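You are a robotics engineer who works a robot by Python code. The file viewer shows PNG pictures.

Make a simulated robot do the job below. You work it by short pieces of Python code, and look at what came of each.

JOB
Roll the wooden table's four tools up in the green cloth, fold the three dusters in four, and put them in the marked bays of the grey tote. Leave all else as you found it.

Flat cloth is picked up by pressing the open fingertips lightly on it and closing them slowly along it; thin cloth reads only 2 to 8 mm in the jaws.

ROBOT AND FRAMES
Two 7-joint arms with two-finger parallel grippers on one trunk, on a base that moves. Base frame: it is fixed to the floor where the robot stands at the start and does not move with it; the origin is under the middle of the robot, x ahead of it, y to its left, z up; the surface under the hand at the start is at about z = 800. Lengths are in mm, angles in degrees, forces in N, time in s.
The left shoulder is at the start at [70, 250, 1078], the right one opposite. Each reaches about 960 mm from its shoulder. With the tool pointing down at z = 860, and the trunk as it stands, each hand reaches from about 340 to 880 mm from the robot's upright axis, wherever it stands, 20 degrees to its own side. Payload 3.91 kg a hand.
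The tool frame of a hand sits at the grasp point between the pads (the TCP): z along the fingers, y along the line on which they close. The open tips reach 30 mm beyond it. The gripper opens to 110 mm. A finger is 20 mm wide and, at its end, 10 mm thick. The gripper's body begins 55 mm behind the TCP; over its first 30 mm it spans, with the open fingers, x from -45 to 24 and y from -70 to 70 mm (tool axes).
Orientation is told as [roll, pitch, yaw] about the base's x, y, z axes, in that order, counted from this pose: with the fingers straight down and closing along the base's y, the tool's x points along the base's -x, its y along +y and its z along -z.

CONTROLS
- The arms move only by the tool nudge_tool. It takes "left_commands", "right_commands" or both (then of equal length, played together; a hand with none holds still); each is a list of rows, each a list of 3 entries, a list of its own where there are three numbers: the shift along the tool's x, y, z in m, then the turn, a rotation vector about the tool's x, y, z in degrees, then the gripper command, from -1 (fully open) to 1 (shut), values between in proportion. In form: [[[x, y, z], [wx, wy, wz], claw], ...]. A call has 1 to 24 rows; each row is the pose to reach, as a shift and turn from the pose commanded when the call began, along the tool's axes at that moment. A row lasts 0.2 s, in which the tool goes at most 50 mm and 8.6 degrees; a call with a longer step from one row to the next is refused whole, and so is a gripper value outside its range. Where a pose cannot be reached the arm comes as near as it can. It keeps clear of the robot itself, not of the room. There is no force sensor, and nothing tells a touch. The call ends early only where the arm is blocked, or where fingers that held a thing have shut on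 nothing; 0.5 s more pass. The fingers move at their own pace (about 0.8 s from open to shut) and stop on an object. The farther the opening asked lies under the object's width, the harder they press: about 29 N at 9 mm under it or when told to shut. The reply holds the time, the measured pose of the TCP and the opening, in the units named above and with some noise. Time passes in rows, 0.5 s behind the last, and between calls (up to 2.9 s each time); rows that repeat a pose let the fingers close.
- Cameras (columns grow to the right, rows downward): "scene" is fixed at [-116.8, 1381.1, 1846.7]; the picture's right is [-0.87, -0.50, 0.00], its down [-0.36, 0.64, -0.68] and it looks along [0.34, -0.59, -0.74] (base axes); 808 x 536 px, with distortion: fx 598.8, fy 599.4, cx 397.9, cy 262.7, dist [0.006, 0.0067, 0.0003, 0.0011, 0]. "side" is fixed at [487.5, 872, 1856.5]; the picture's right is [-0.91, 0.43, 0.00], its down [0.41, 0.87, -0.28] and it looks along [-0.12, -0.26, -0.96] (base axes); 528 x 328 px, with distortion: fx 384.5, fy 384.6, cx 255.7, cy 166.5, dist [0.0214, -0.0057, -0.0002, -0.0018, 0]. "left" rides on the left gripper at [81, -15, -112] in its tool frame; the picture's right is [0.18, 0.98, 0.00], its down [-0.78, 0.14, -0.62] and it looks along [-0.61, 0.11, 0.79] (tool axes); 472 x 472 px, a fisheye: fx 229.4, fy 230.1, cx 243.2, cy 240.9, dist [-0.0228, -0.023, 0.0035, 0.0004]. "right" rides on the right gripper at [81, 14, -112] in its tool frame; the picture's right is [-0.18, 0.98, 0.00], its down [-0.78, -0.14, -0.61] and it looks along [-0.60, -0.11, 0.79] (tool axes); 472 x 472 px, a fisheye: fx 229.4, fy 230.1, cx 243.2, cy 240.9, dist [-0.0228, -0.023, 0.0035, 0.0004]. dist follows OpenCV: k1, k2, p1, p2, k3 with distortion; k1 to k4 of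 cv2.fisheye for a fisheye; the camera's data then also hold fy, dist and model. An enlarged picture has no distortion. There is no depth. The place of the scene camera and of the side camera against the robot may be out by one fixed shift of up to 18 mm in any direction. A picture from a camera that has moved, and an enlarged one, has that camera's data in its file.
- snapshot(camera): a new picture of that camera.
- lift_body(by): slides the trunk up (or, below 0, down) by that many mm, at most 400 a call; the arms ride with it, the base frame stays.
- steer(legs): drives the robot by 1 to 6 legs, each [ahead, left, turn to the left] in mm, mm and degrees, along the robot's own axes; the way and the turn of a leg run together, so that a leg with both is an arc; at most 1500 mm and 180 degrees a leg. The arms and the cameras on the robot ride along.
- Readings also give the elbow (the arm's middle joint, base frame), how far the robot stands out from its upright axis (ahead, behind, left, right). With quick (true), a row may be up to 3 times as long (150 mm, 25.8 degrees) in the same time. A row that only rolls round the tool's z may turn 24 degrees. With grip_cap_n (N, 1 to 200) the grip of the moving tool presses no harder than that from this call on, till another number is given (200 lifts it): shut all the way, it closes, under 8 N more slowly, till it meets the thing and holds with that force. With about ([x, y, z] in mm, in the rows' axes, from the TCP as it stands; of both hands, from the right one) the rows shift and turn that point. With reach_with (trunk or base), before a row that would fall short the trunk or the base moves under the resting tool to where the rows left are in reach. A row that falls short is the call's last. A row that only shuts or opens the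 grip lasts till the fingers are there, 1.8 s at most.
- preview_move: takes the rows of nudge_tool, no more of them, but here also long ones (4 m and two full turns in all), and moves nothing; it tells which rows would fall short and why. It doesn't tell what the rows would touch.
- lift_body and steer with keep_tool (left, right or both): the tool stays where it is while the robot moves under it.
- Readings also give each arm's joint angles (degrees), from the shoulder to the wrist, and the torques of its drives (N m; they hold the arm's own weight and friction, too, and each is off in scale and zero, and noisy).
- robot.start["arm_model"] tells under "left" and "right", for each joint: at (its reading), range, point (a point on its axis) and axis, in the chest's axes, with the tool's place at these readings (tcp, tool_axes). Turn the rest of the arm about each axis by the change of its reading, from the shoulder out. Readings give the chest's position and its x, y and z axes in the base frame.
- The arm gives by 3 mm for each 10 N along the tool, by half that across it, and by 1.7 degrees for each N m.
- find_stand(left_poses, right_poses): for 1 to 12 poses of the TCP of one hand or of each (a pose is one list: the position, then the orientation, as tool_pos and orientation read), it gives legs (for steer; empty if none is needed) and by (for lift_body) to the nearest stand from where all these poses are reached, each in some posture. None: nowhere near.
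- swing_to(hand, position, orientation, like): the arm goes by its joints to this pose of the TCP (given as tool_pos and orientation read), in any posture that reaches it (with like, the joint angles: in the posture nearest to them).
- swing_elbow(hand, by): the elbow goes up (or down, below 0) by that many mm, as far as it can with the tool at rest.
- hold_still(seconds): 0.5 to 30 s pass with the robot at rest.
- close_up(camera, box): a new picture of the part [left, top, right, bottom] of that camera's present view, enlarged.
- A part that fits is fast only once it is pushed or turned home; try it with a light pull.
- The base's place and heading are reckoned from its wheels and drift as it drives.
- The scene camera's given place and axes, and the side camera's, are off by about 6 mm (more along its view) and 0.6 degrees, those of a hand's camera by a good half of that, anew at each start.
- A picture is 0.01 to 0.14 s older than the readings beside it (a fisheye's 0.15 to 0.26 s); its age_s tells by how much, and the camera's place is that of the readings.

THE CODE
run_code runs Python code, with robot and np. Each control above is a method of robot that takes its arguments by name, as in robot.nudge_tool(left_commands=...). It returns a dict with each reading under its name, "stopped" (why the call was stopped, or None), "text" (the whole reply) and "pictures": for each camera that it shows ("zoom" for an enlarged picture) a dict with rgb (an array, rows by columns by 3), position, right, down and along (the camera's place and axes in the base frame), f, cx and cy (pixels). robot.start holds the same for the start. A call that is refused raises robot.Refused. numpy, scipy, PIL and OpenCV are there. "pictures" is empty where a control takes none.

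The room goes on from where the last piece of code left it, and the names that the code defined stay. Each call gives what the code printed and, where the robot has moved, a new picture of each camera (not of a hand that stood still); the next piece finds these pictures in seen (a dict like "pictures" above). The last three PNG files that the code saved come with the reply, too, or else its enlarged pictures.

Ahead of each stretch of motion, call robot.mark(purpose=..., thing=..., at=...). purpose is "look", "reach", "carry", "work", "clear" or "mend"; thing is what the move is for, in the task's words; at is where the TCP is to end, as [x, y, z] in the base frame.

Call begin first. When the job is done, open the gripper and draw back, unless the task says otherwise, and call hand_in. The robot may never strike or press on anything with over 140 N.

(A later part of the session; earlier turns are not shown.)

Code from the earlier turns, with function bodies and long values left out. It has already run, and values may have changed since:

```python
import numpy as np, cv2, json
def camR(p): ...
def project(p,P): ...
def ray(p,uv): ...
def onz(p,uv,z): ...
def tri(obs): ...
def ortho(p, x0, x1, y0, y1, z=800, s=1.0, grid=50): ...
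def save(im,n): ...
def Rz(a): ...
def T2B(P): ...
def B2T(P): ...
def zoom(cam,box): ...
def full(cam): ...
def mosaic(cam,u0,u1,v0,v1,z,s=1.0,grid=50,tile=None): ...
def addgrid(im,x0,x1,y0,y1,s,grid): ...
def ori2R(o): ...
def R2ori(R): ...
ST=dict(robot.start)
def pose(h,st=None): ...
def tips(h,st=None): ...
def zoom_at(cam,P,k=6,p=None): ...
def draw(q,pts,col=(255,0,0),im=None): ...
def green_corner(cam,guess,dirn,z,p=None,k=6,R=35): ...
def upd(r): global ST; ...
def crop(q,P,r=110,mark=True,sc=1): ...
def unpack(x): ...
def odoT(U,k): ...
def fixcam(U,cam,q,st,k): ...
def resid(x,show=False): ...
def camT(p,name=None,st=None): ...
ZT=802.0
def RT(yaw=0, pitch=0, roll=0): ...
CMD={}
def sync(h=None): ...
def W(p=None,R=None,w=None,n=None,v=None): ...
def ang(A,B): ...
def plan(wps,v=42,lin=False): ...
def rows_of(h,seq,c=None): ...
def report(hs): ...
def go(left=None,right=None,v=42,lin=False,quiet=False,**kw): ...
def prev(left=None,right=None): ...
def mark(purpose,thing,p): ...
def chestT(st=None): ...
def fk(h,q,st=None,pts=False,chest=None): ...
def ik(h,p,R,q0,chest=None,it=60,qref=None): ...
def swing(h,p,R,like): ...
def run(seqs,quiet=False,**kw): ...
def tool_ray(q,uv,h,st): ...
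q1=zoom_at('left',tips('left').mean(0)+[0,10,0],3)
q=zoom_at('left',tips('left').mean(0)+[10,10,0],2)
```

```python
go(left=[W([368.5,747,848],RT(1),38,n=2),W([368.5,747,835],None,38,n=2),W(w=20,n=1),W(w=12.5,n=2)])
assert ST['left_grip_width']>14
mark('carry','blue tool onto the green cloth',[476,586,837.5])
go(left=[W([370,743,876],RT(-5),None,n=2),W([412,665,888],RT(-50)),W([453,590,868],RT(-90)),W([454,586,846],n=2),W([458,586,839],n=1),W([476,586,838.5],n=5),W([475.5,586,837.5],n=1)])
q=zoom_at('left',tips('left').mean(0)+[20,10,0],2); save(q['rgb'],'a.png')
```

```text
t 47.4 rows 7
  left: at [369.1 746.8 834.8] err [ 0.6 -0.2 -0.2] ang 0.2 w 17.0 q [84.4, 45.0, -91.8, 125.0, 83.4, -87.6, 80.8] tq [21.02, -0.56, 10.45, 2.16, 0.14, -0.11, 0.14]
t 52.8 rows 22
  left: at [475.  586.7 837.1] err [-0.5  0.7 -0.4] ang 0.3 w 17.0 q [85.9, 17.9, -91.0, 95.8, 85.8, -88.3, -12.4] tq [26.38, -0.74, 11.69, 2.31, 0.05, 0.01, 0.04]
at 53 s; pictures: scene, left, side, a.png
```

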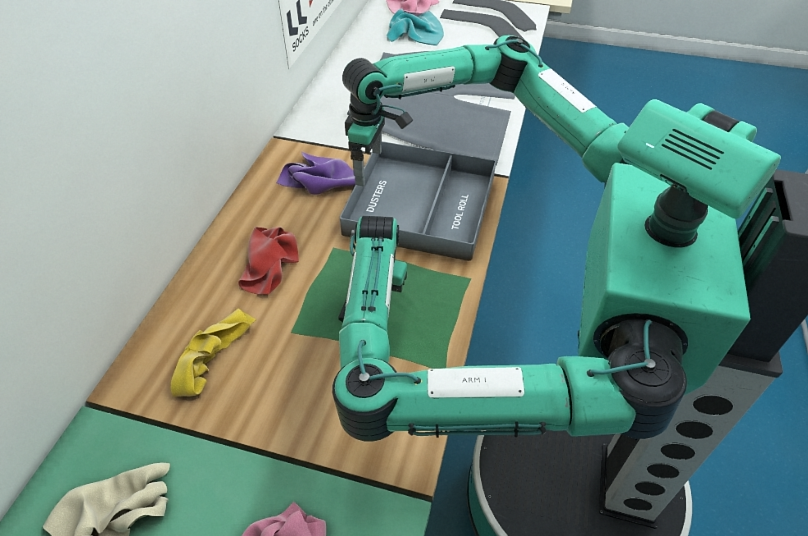

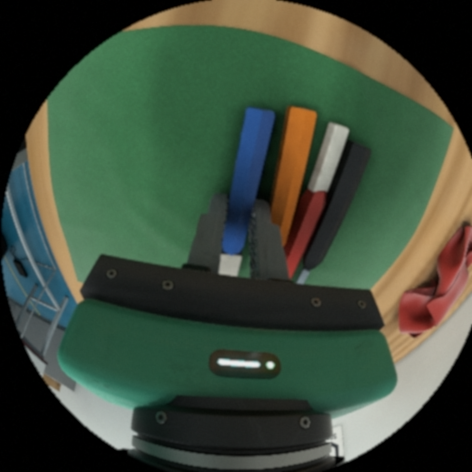

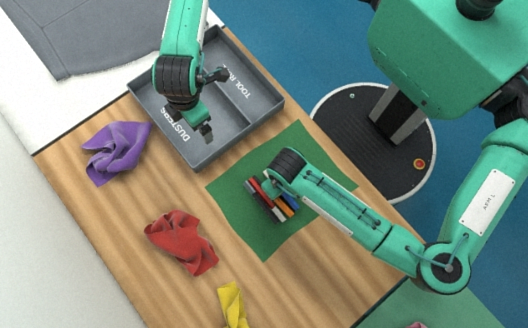

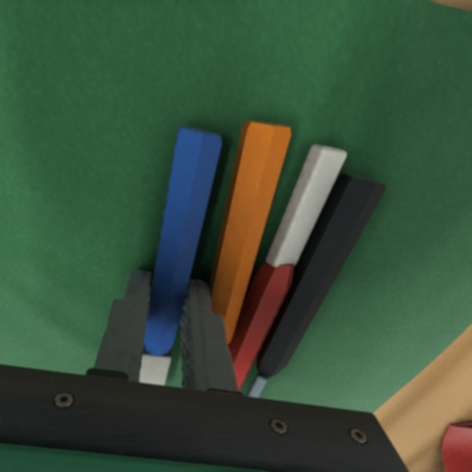

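```python
mark('clear','blue tool',[475,590,880])
go(left=[W([475,586,837.5],w=21,n=1)],quiet=True)
mark('reach','far edge of the green cloth',[608,674,835])
go(left=[W([475,590,880],None,21,n=2),W([550,650,892],None,36),W([608,674,866],None,40,n=3)],
   right=[W([575,372,1012],RT(-15),95,n=2),W([592,440,950],RT(-60),62),W([604,492,866],RT(-90),40)])
save(np.hstack([mosaic('left',440,700,600,800,ZT+1.5,s=2.5,grid=20,tile=4),mosaic('right',440,700,400,620,ZT+1.5,s=2.5,grid=20,tile=4),mosaic('side',440,700,430,740,ZT+1.5,s=2.5,grid=20)]),'m_l.png')
```

```text
t 57.2 rows 12
  left: at [608.6 674.  865.4] err [ 0.6 -0.  -0.6] ang 0.2 w 39.9 q [88.6, 20.3, -89.6, 74.3, 88.4, -89.4, -36.3] tq [30.05, -1.16, 10.57, 0.98, -0.02, -0.16, 0.15]
  right: at [603.  490.6 866.7] err [-1.  -1.4  0.7] ang 0.1 w 39.9 q [94.4, 22.9, -98.9, 77.6, -84.8, 83.6, -35.4] tq [27.38, -0.4, 8.99, -0.97, -0.01, 0.1, 0.04]
at 57 s; pictures: scene, right, left, side, m_l.png
```

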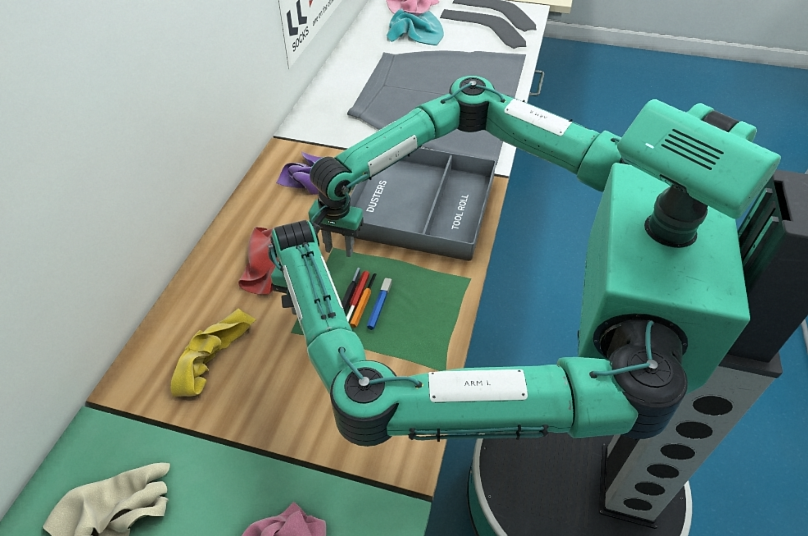

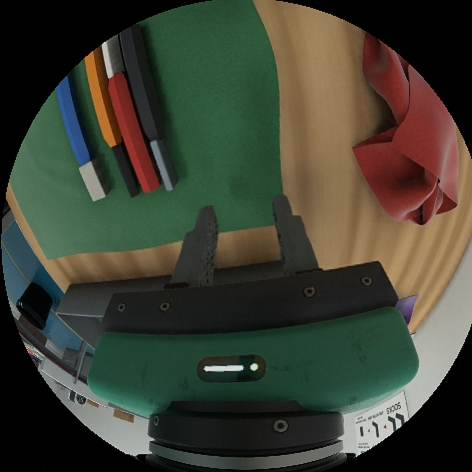

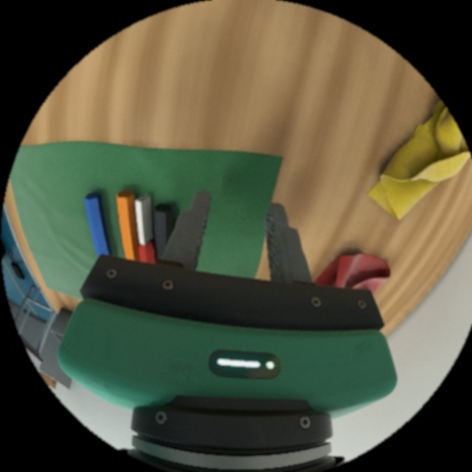

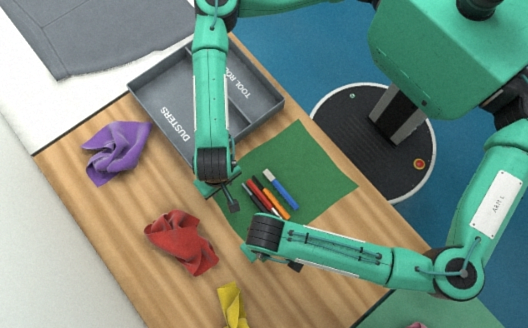

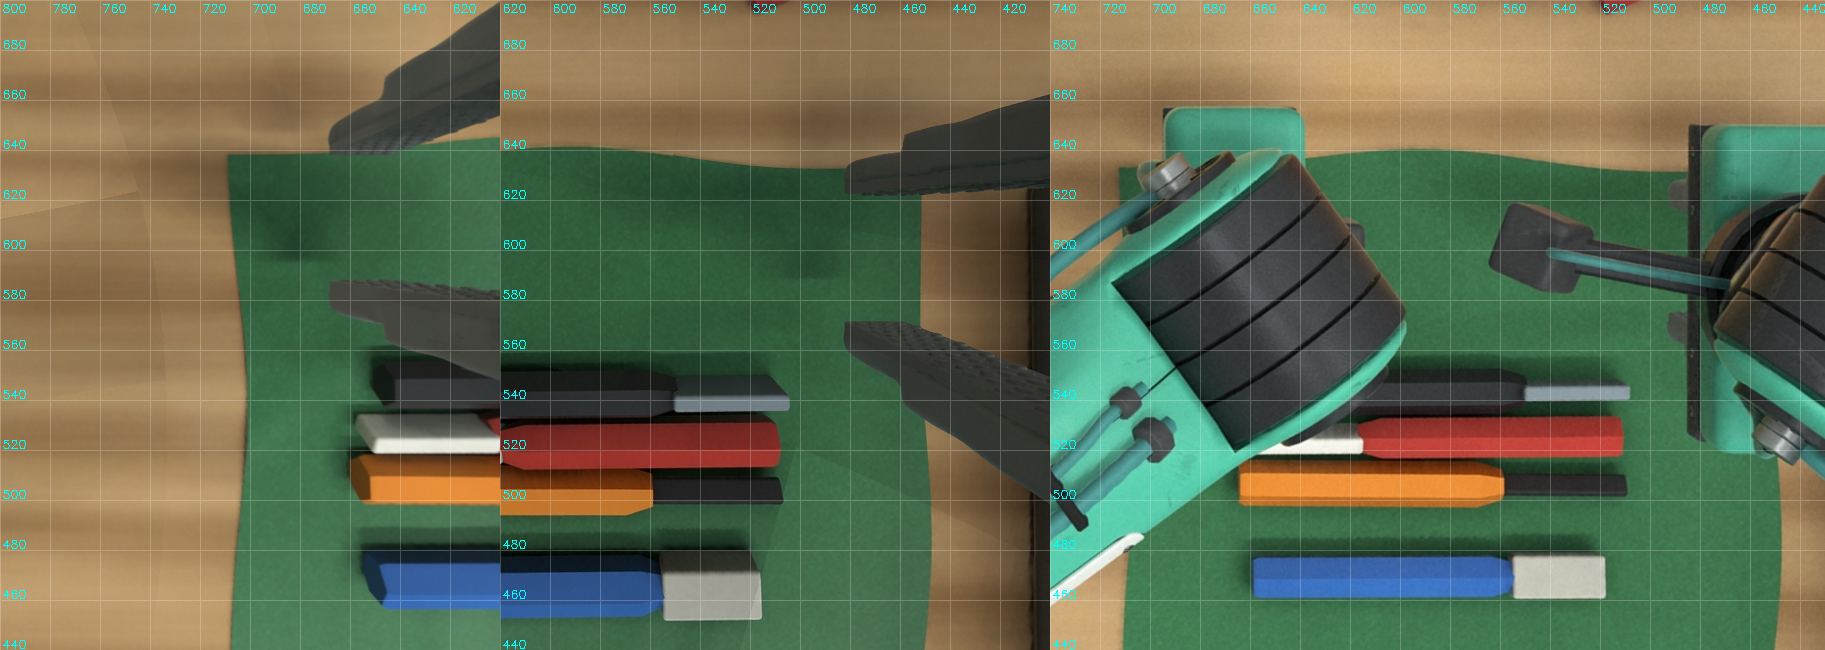

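```python
def tq(h): return np.array(ST[h+'_joint torques'])
def touch(targets,z0,step=1.5,thr=0.9,maxn=6,n0=4,zmin=826):
    # targets {hand:(u,v)}; go to z0[h], then small steps until the arm gives by thr
    z=dict(z0); base={h:pose(h)[0][2]-CMD[h][0][2] for h in targets}
    go(**{h:[W([*targets[h],z[h]],n=n0)] for h in targets})
    for i in range(maxn):
        todo=[h for h in targets if pose(h)[0][2]-CMD[h][0][2]-base[h]<thr and z[h]-step>=zmin]
        if not todo: break
        for h in todo: z[h]-=step
        go(**{h:[W([*targets[h],z[h]],n=1)] for h in todo})
    return z
go(left=[W([606.5,674,842],n=2),W([606.5,674,834],n=2)],right=[W([604.5,493,840],n=2),W([604.5,493,832],n=2)])
save(np.hstack([zoom_at(h,tips(h).mean(0)+[0,10,0],3)['rgb'] for h in('left','right')]),'a.png')
```

```text
t 58.3 rows 4
  left: at [606.9 674.2 835.8] err [0.4 0.2 1.8] ang 0.2 w 39.9 q [86.1, 20.3, -90.2, 74.3, 86.6, -87.4, -36.2] tq [26.19, -1.26, 9.09, 1.08, -0.13, 0.11, 0.08]
  right: at [603.2 491.2 833.3] err [-1.3 -1.8  1.3] ang 0.2 w 39.9 q [91.8, 22.5, -99.9, 76.8, -86.6, 81.1, -35.6] tq [26.64, -0.33, 8.66, -1.36, -0.07, -0.11, 0.0]
at 59 s; pictures: scene, right, left, side, a.png
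```

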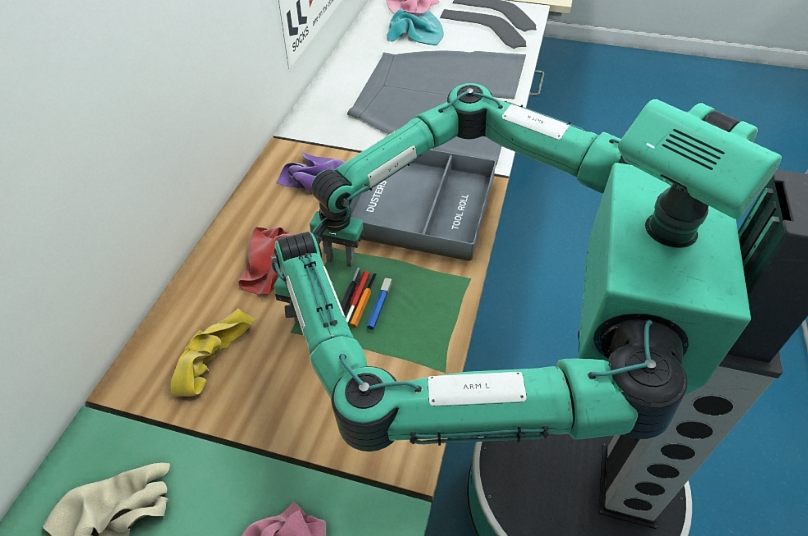

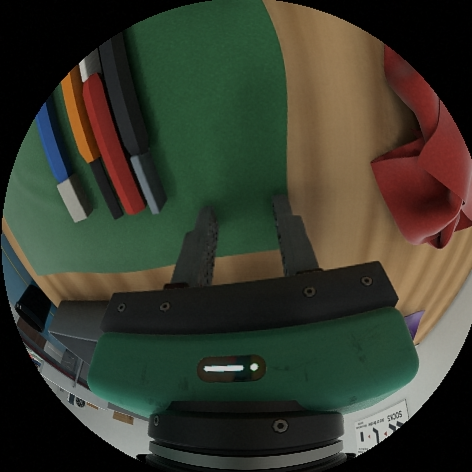

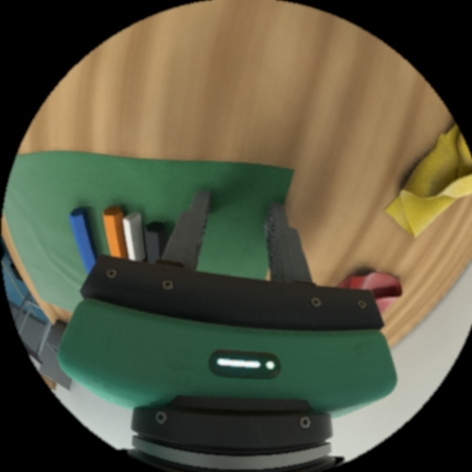

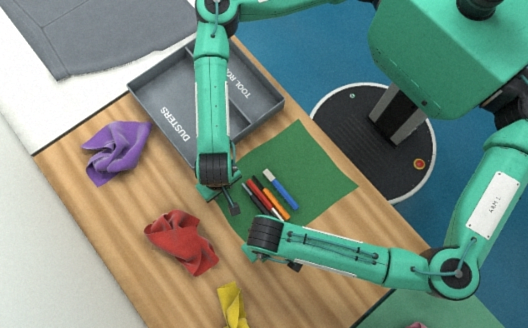

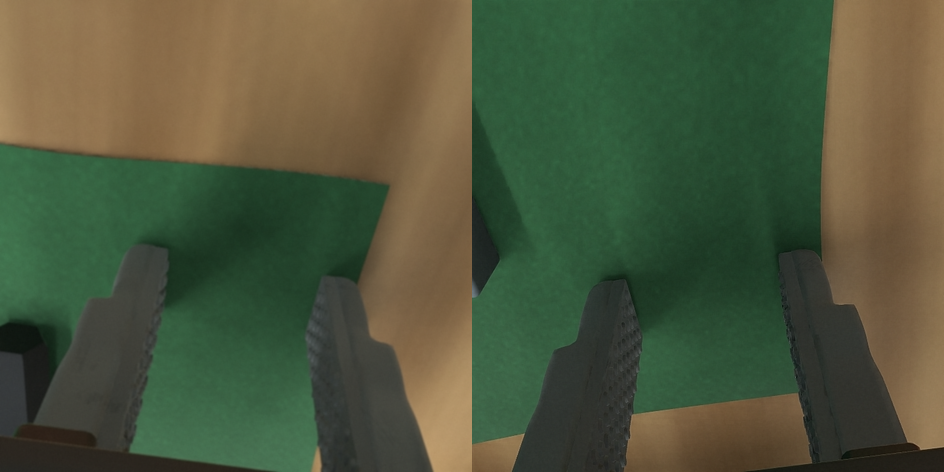

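```python
go(left=[W([606.5,674,834.4],w=40,n=1),W([588.5,674,834.4],w=4,n=8),W(w=0,n=2)],right=[W([604.5,493,830.7],w=40,n=1),W([586.5,493,830.7],w=4,n=8),W(w=0,n=2)],lin=True)
save(np.hstack([zoom_at(h,tips(h).mean(0)+[0,10,0],3)['rgb'] for h in('left','right')]),'a.png')
```

```text
t 70.8 rows 11
  left: at [588.9 673.9 835.6] err [ 0.4 -0.1  1.2] ang 0.3 w 1.9 q [85.8, 22.1, -89.8, 78.8, 86.4, -87.5, -33.8] tq [26.14, -0.3, 9.83, 1.58, 0.11, -0.27, 0.09]
  right: at [585.4 491.1 831.8] err [-1.1 -1.9  1.1] ang 0.2 w 6.7 q [91.9, 24.1, -99.9, 81.1, -87.0, 80.8, -32.9] tq [24.95, -0.2, 7.87, -0.75, -0.01, 0.23, 0.08]
at 72 s; pictures: scene, right, left, side, a.png
```

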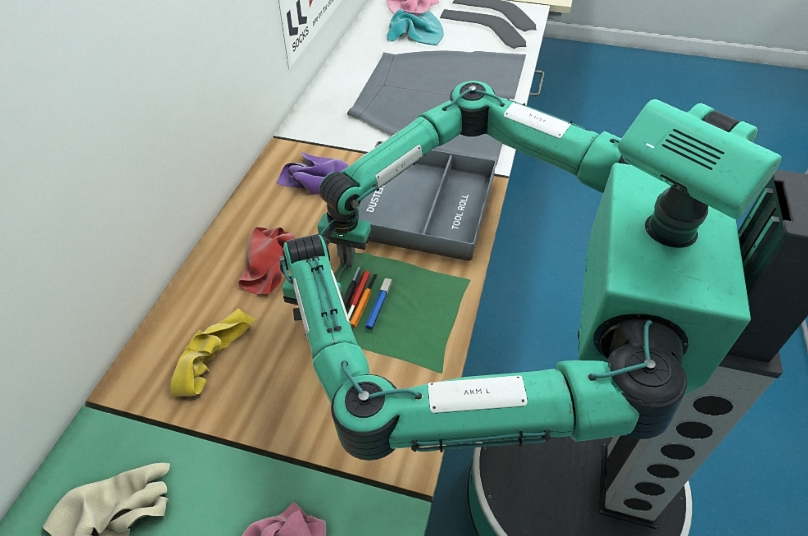

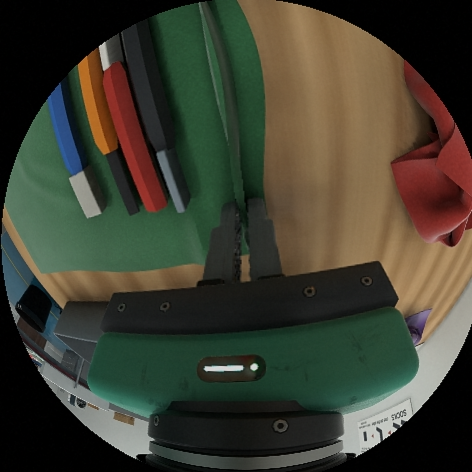

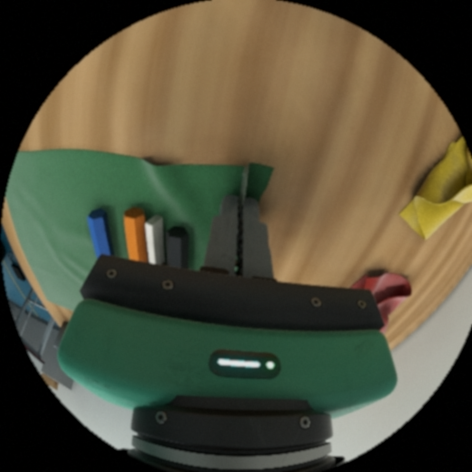

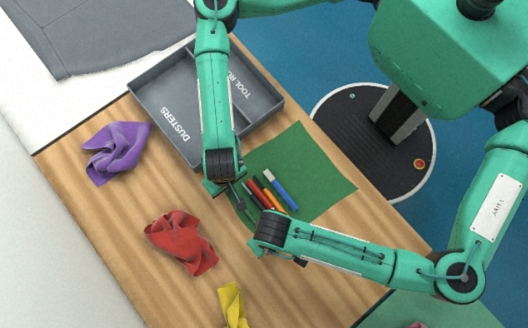

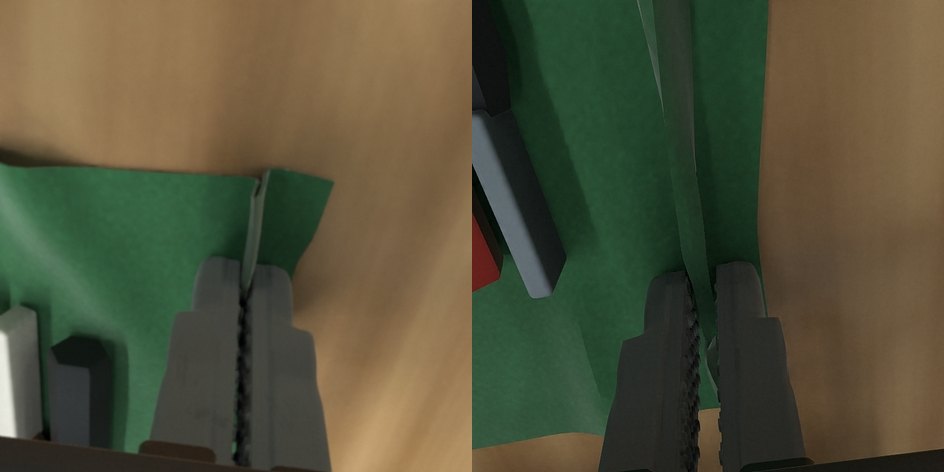

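```python
PL,PR=CMD['left'][0].copy(),CMD['right'][0].copy()
def both(path,n=1,**k):
    return dict(left=[W(PL+[a,0,b],n=n,**k) for a,b in path],right=[W(PR+[a,0,b],n=n,**k) for a,b in path])
mark('work','roll the green cloth over the tools',PL+[-66,0,28])
go(**both([(-3,12),(-12,27),(-28,37),(-47,36),(-66,28)],n=2))
save(np.hstack([zoom_at(h,tips(h).mean(0)+[0,10,-10],2)['rgb'] for h in('left','right')]),'a.png')
save(mosaic('side',280,660,430,740,ZT+10,s=2,grid=20),'m_l.png')
```

```text
t 75.4 rows 10
  left: at [522.7 674.8 862.5] err [0.2 0.8 0.1] ang 0.2 w 1.9 q [89.1, 27.4, -90.4, 93.8, 89.0, -89.0, -24.0] tq [26.53, -1.35, 11.66, 1.24, 0.11, -0.14, 0.06]
  right: at [519.7 491.1 859.3] err [-0.8 -1.9  0.6] ang 0.1 w 6.5 q [96.0, 29.0, -100.3, 95.8, -85.7, 81.9, -23.6] tq [24.15, -1.27, 9.63, -0.99, -0.02, 0.08, 0.04]
at 76 s; pictures: scene, right, left, side, a.png, m_l.png
```

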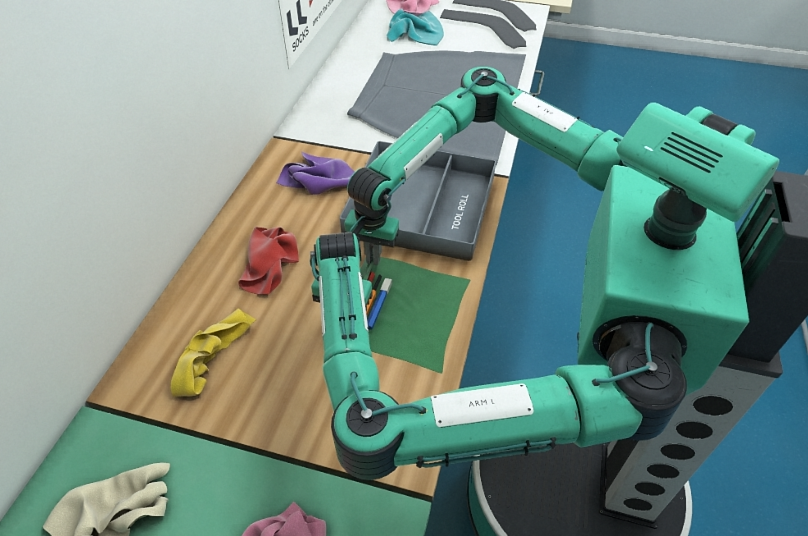

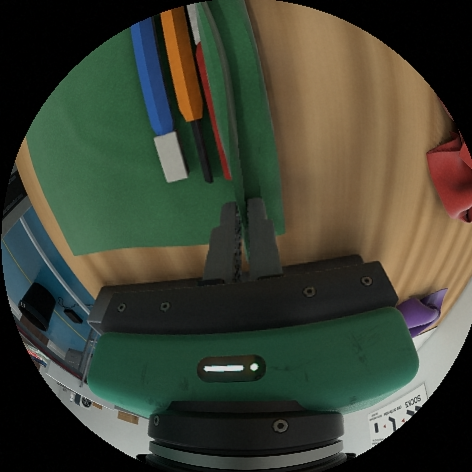

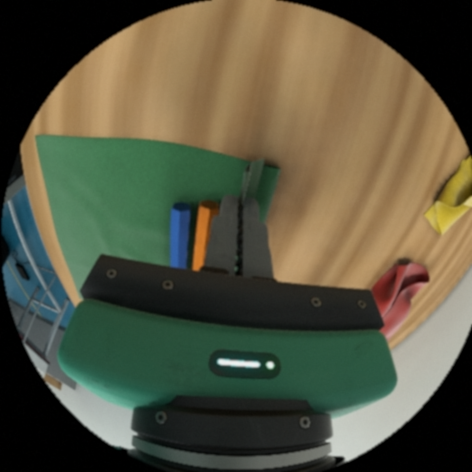

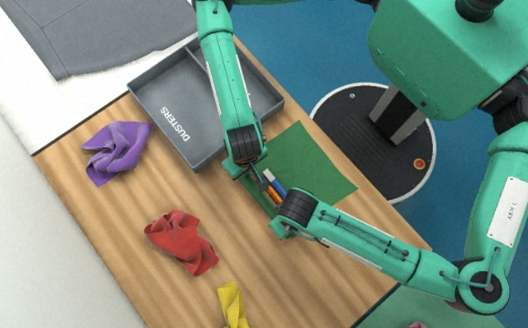

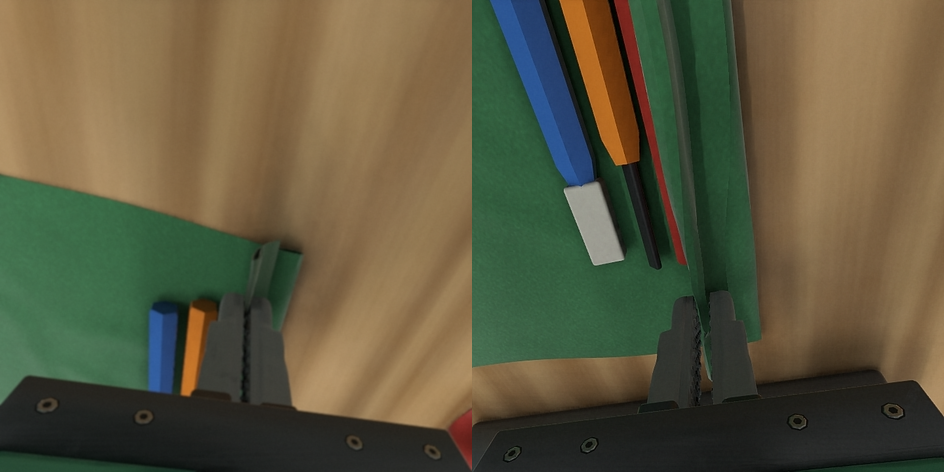

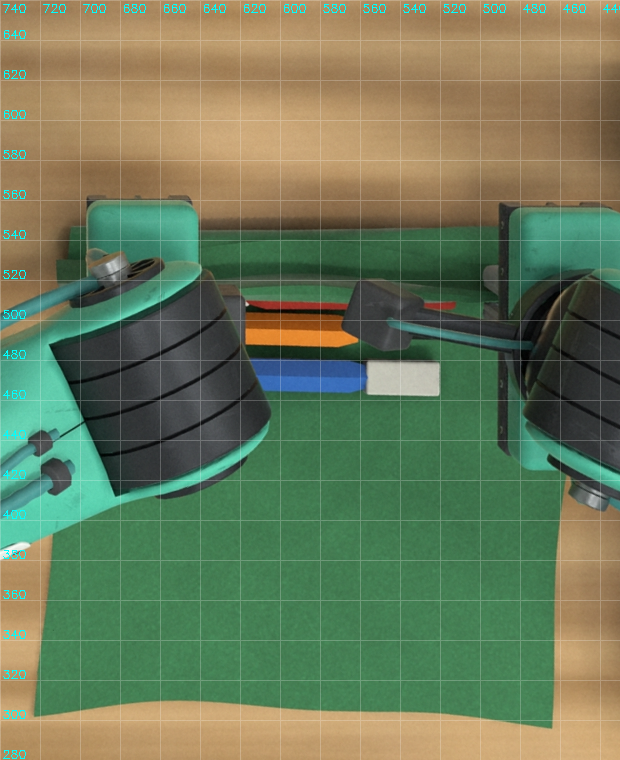

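```python
def WT(tip,R,w=None,n=None,v=None): return W(np.array(tip,float)-30*R[:,2],R,w,n,v)
def tip(h): return CMD[h][0]+30*CMD[h][1][:,2]
TL,TR=tip('left'),tip('right'); R1=RT(-90,32)
mark('work','roll the green cloth over the tools',TL+[-12,0,-2]-30*R1[:,2])
go(left=[WT(TL+[-12,0,-2],R1,n=4)],right=[WT(TR+[-12,0,-2],R1,n=4)],quiet=True)
y=R1[:,1]; print(y)
go(left=[WT(TL+[-12,0,-2]+14*y,R1,w=36,n=2)],right=[WT(TR+[-12,0,-2]+14*y,R1,w=36,n=2)])
save(np.hstack([zoom_at(h,tips(h).mean(0)+[0,10,-10],2.5)['rgb'] for h in('left','right')]),'a.png')
save(mosaic('side',380,660,430,740,ZT+20,s=2,grid=20),'m_l.png')
```

```text
[0.85 0.   0.53]
t 79.4 rows 2
  left: at [506.1 674.3 864.1] err [-0.4  0.3  0.8] ang 0.3 w 35.9 q [90.3, 32.3, -96.5, 115.1, 55.5, -81.1, -3.4] tq [23.0, -0.84, 11.03, 1.64, -0.54, -0.05, 0.13]
  right: at [503.  492.4 860.4] err [-1.5 -0.6  0.8] ang 0.3 w 36.3 q [98.0, 33.1, -106.0, 116.8, -122.2, 74.8, 1.4] tq [21.94, -0.3, 8.73, -0.24, -0.56, 0.07, 0.17]
at 79 s; pictures: scene, right, left, side, a.png, m_l.png
```

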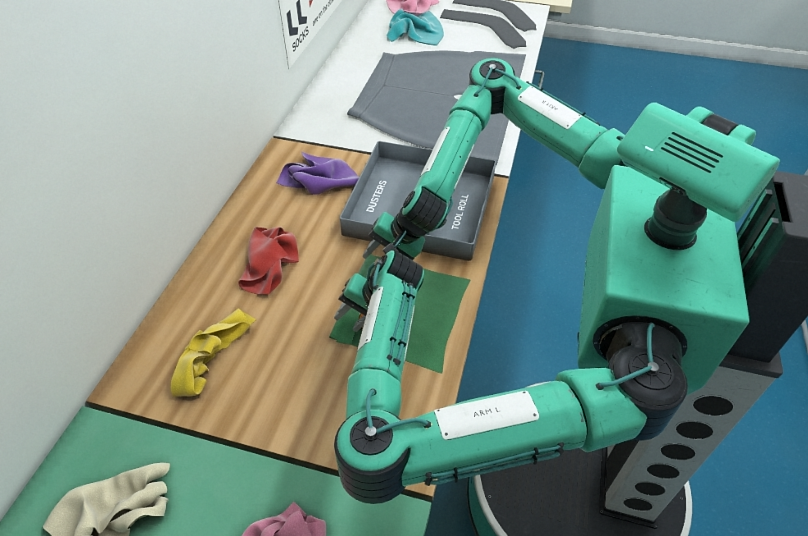

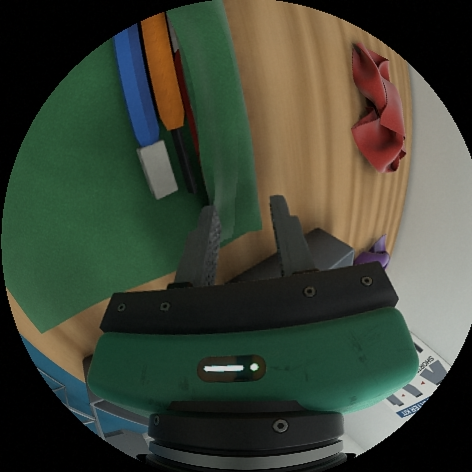

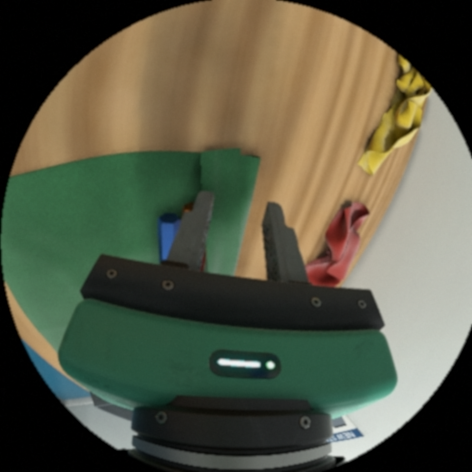

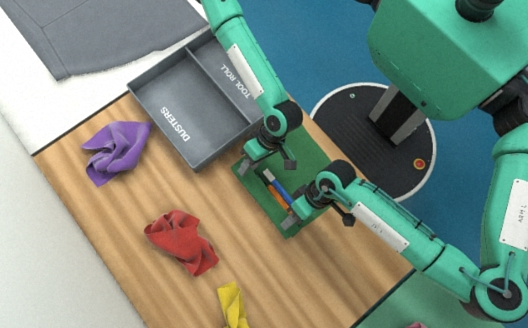

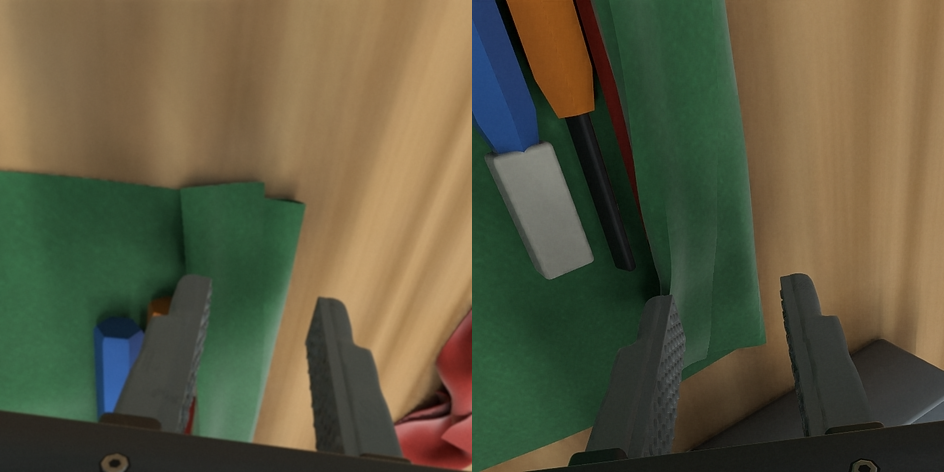

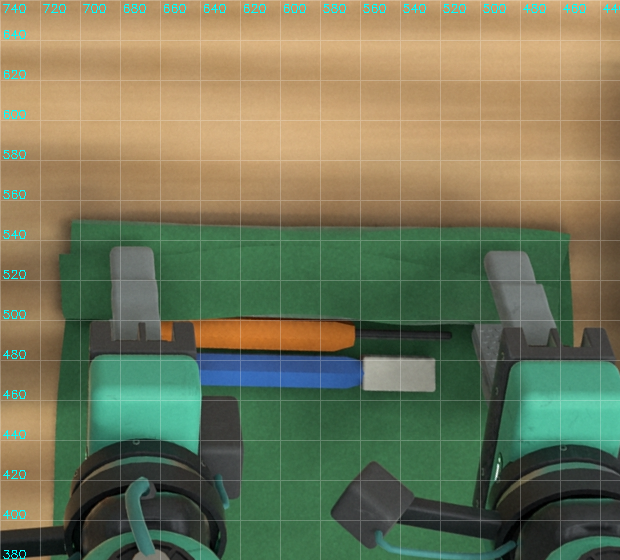

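```python
def enh(im,lo=1,hi=99):
    g=im.astype(float); l=g.mean(2); a,b=np.percentile(l,[lo,hi]); return np.clip((g-a*.7)/(b-a*.7)*230,0,255).astype(np.uint8)
def clahe(im,c=4):
    lab=cv2.cvtColor(im,cv2.COLOR_RGB2LAB); lab[...,0]=cv2.createCLAHE(c,(4,4)).apply(lab[...,0]); return cv2.cvtColor(lab,cv2.COLOR_LAB2RGB)
a=clahe(mosaic('side',450,570,440,730,ZT+15,s=4,grid=0)); save(addgrid(a,450,570,440,730,4,20),'m_l.png')
save(clahe(zoom_at('scene',[520,700,812],6)['rgb'],2),'a.png')
save(np.hstack([clahe(zoom_at('right',[515,490,818],5)['rgb'],3),clahe(zoom_at('left',[520,700,812],5)['rgb'],3)]),'b.png')
```

```text
at 79 s; pictures: m_l.png, a.png, b.png
```

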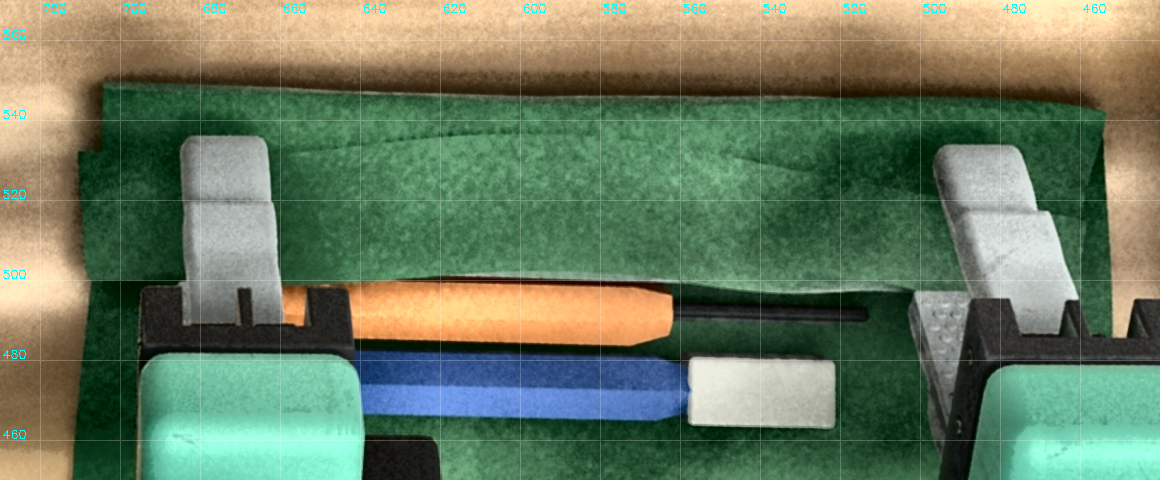

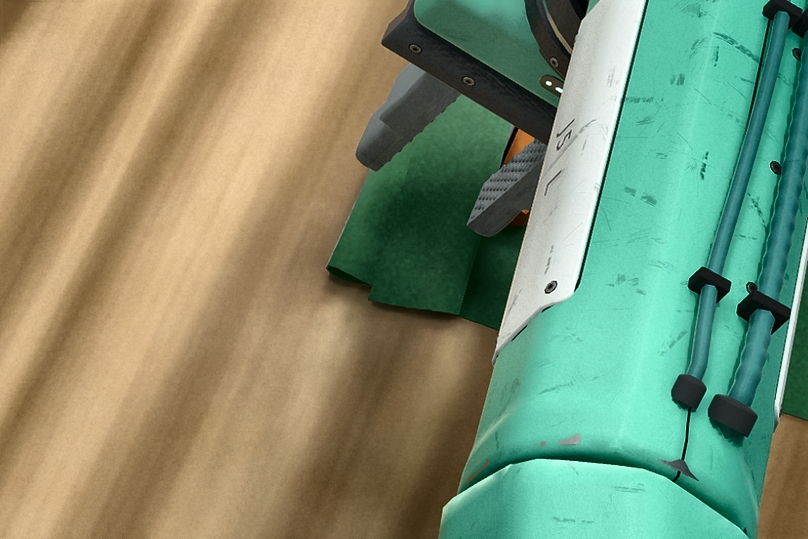

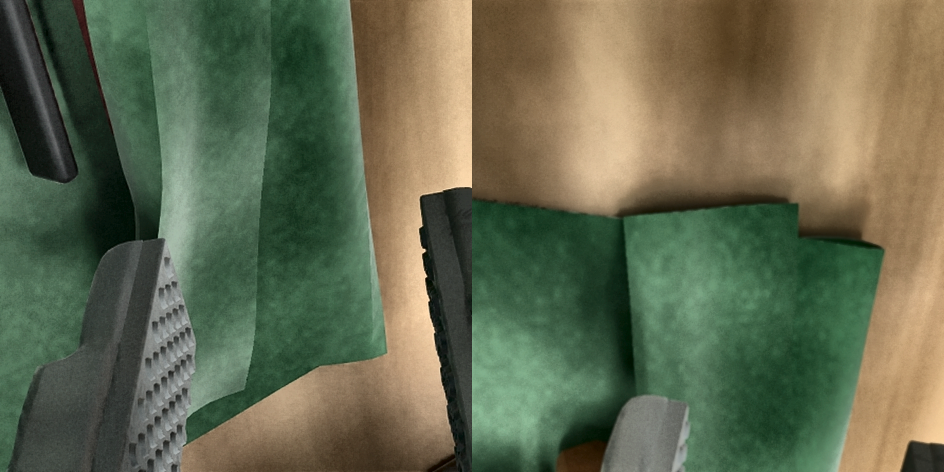

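```python
def WC(c,R,w,n=None,side=-1):
    # c: where the outer bottom edge of one finger is to be
    return WT(np.array(c,float)-side*(w/2+9)*R[:,1],R,w,n)
mark('mend','hem of the green cloth',WC([465,690,807],R1,36)['p'])
go(left=[WC([526,689,822],R1,36,2),WC([528,690,807.5],R1,36,2)],right=[WC([514,487,819],R1,36,2),WC([516.5,486,803.5],R1,36,2)])
save(np.hstack([clahe(zoom_at('right',[510,490,808],4)['rgb'],2),clahe(zoom_at('left',[520,700,808],4)['rgb'],2)]),'b.png')
```

```text
t 81.2 rows 4
  left: at [534.8 690.3 847.9] err [-0.2  0.3  0.7] ang 0.3 w 35.9 q [88.8, 33.6, -96.9, 110.8, 54.5, -77.5, -7.5] tq [24.53, -1.0, 11.44, 1.63, -0.43, -0.08, 0.05]
  right: at [523.  485.4 844.1] err [-0.5 -0.6  0.9] ang 0.4 w 36.3 q [96.9, 33.3, -107.3, 113.5, -123.2, 71.9, -0.6] tq [22.12, -1.61, 9.1, -0.54, -0.4, -0.08, -0.01]
at 81 s; pictures: scene, right, left, side, b.png
```

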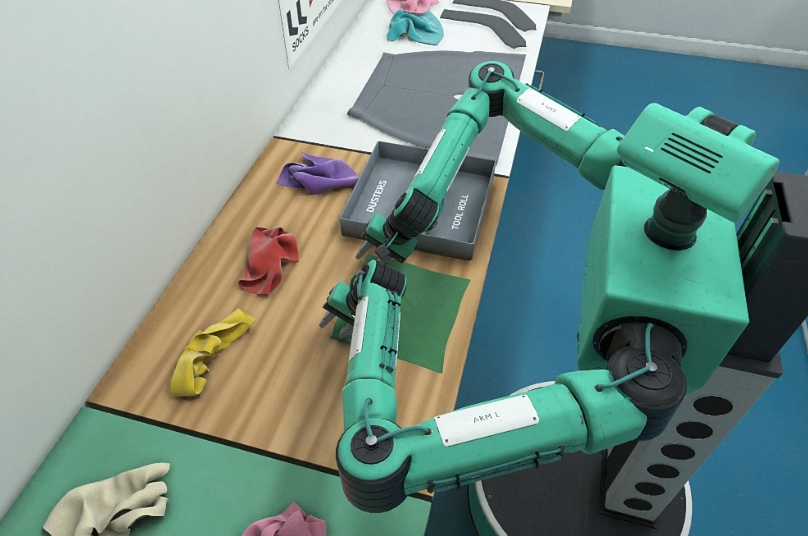

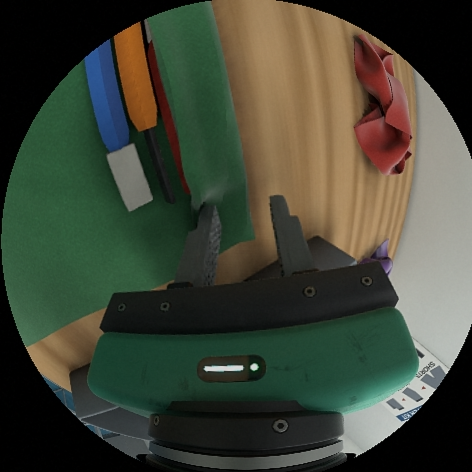

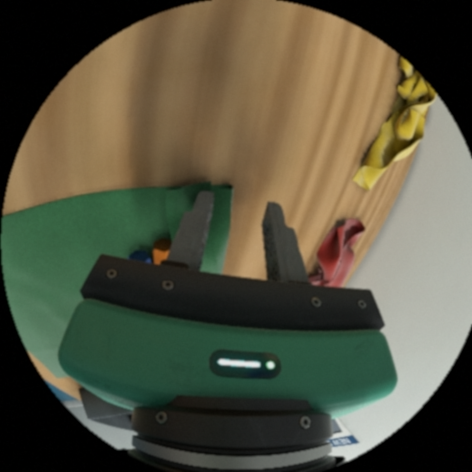

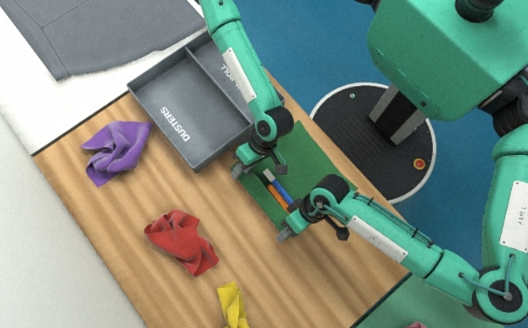

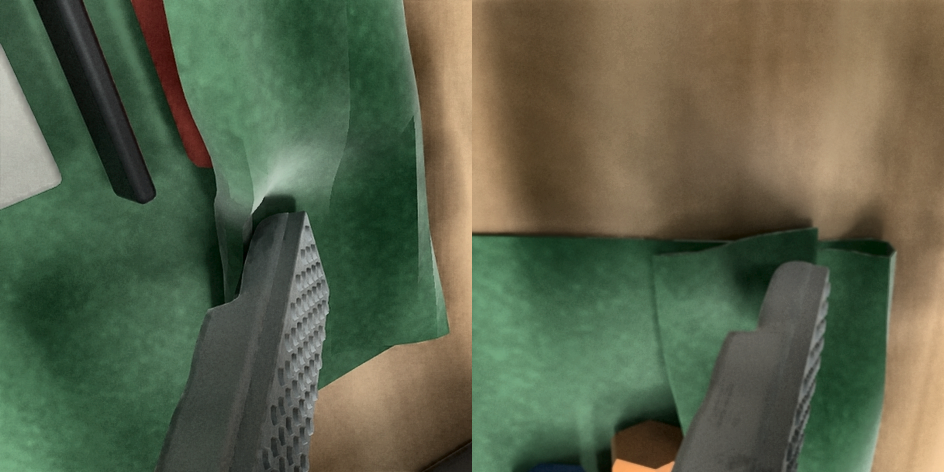

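```python
go(left=[WC([503,691,807],R1,36,4)],right=[WC([491.5,485,803],R1,36,4)])
save(np.hstack([clahe(zoom_at('right',[490,490,808],3)['rgb'],2),clahe(zoom_at('left',[500,700,808],3)['rgb'],2)]),'b.png')
```

```text
t 82.5 rows 4
  left: at [509.3 691.4 847.6] err [-0.7  0.4  0.9] ang 0.3 w 35.9 q [88.5, 34.6, -96.9, 115.3, 53.5, -79.6, -4.7] tq [23.26, -1.04, 11.13, 1.52, -0.36, -0.02, -0.01]
  right: at [498.3 483.8 843.4] err [-0.2 -1.2  0.7] ang 0.4 w 36.3 q [96.8, 34.3, -107.3, 117.8, -124.5, 73.9, 2.3] tq [21.88, -0.89, 8.88, 0.0, -0.38, 0.09, 0.05]
at 84 s; pictures: scene, right, left, side, b.png
```

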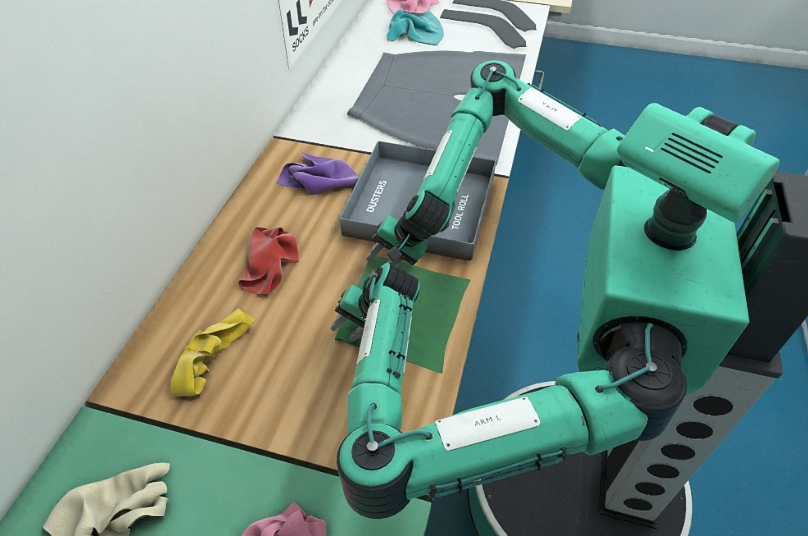

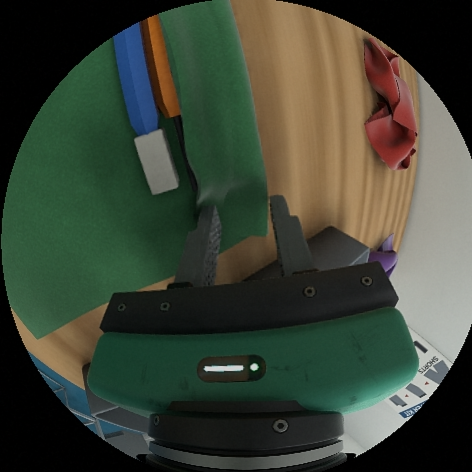

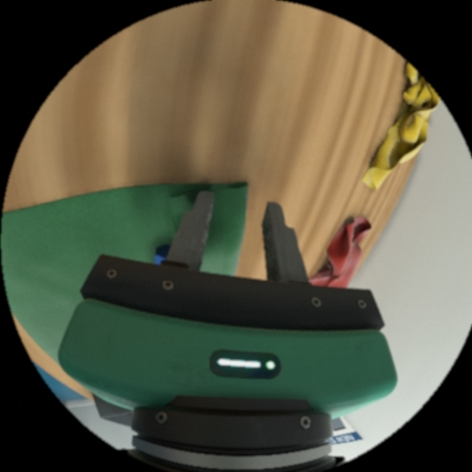

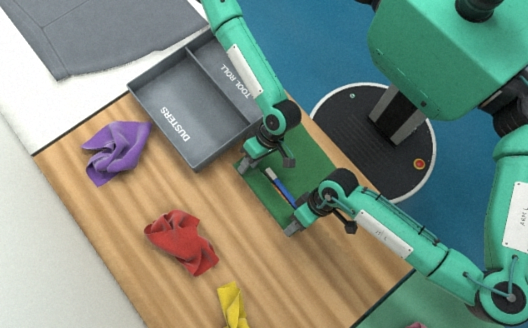

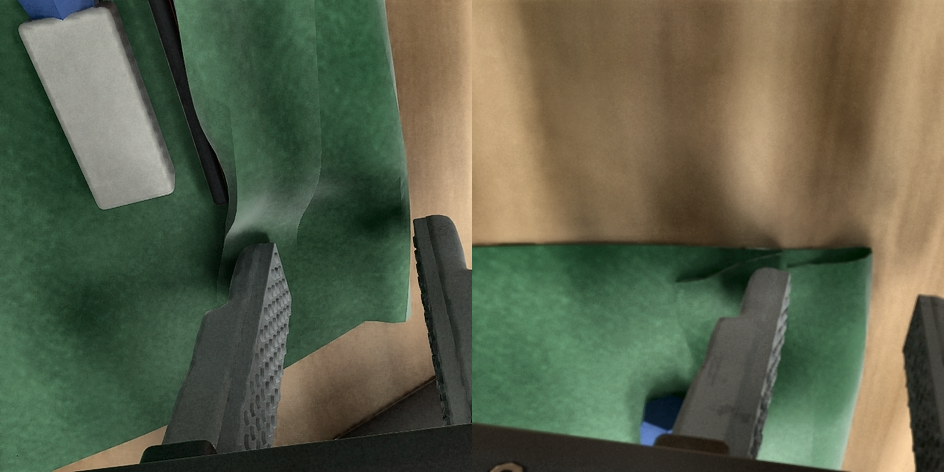

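```python
a=clahe(mosaic('side',430,570,440,730,ZT+15,s=4,grid=0)); save(addgrid(a,430,570,440,730,4,20),'m_l.png')
a=clahe(mosaic('right',430,570,440,620,ZT+15,s=4,grid=0,tile=3),2); b=clahe(mosaic('left',430,570,620,730,ZT+8,s=4,grid=0,tile=3),2); save(np.hstack([addgrid(b,430,570,620,730,4,20),addgrid(a,430,570,440,620,4,20)]),'b.png')
```

```text
at 84 s; pictures: m_l.png, b.png
```

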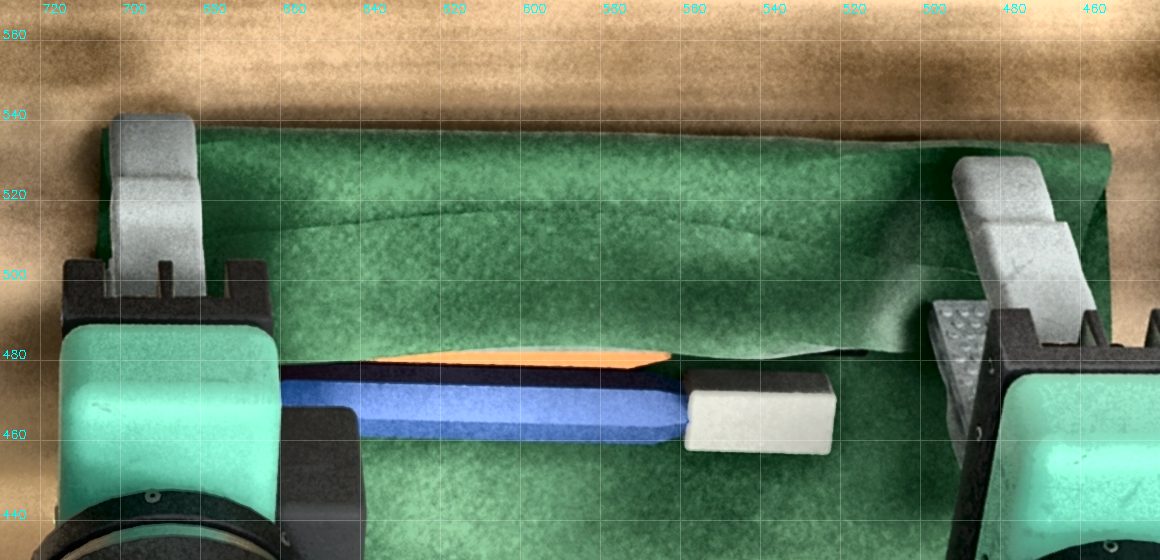

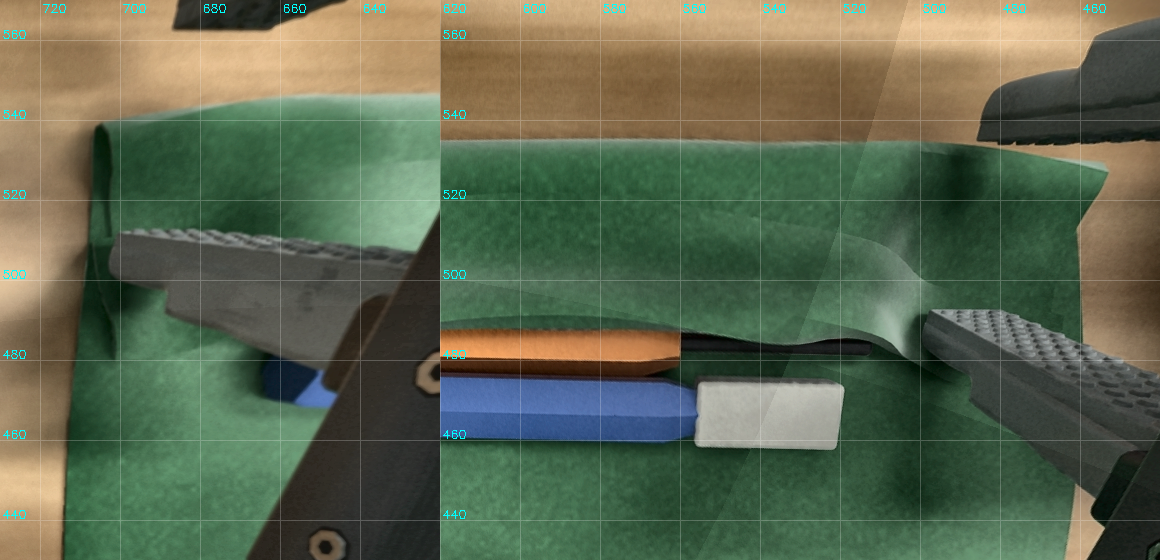

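```python
Rv=RT(-90)
mark('mend','hem of the green cloth',[484,692,835])
go(left=[W([513,692,846],Rv,12,n=4),W([513,692,835.2],n=2)],right=[W([502.5,485,842],Rv,12,n=4),W([502.5,485,831.2],n=2)])
a=np.hstack([clahe(zoom_at('right',[495,490,808],3)['rgb'],2),clahe(zoom_at('left',[505,700,808],3)['rgb'],2)])
save(a,'b.png')
```

```text
t 85.2 rows 6
  left: at [512.8 691.8 836.7] err [-0.2 -0.2  1.5] ang 0.3 w 12.0 q [87.8, 30.0, -92.4, 96.5, 87.5, -86.6, -24.1] tq [24.94, -0.94, 10.54, 1.65, -0.03, 0.0, 0.11]
  right: at [501.  484.1 832.7] err [-1.5 -0.9  1.5] ang 0.1 w 12.4 q [95.6, 30.5, -103.4, 99.5, -87.2, 78.8, -21.3] tq [22.21, -0.56, 8.99, -0.89, -0.13, -0.03, 0.03]
at 86 s; pictures: scene, right, left, side, b.png
```

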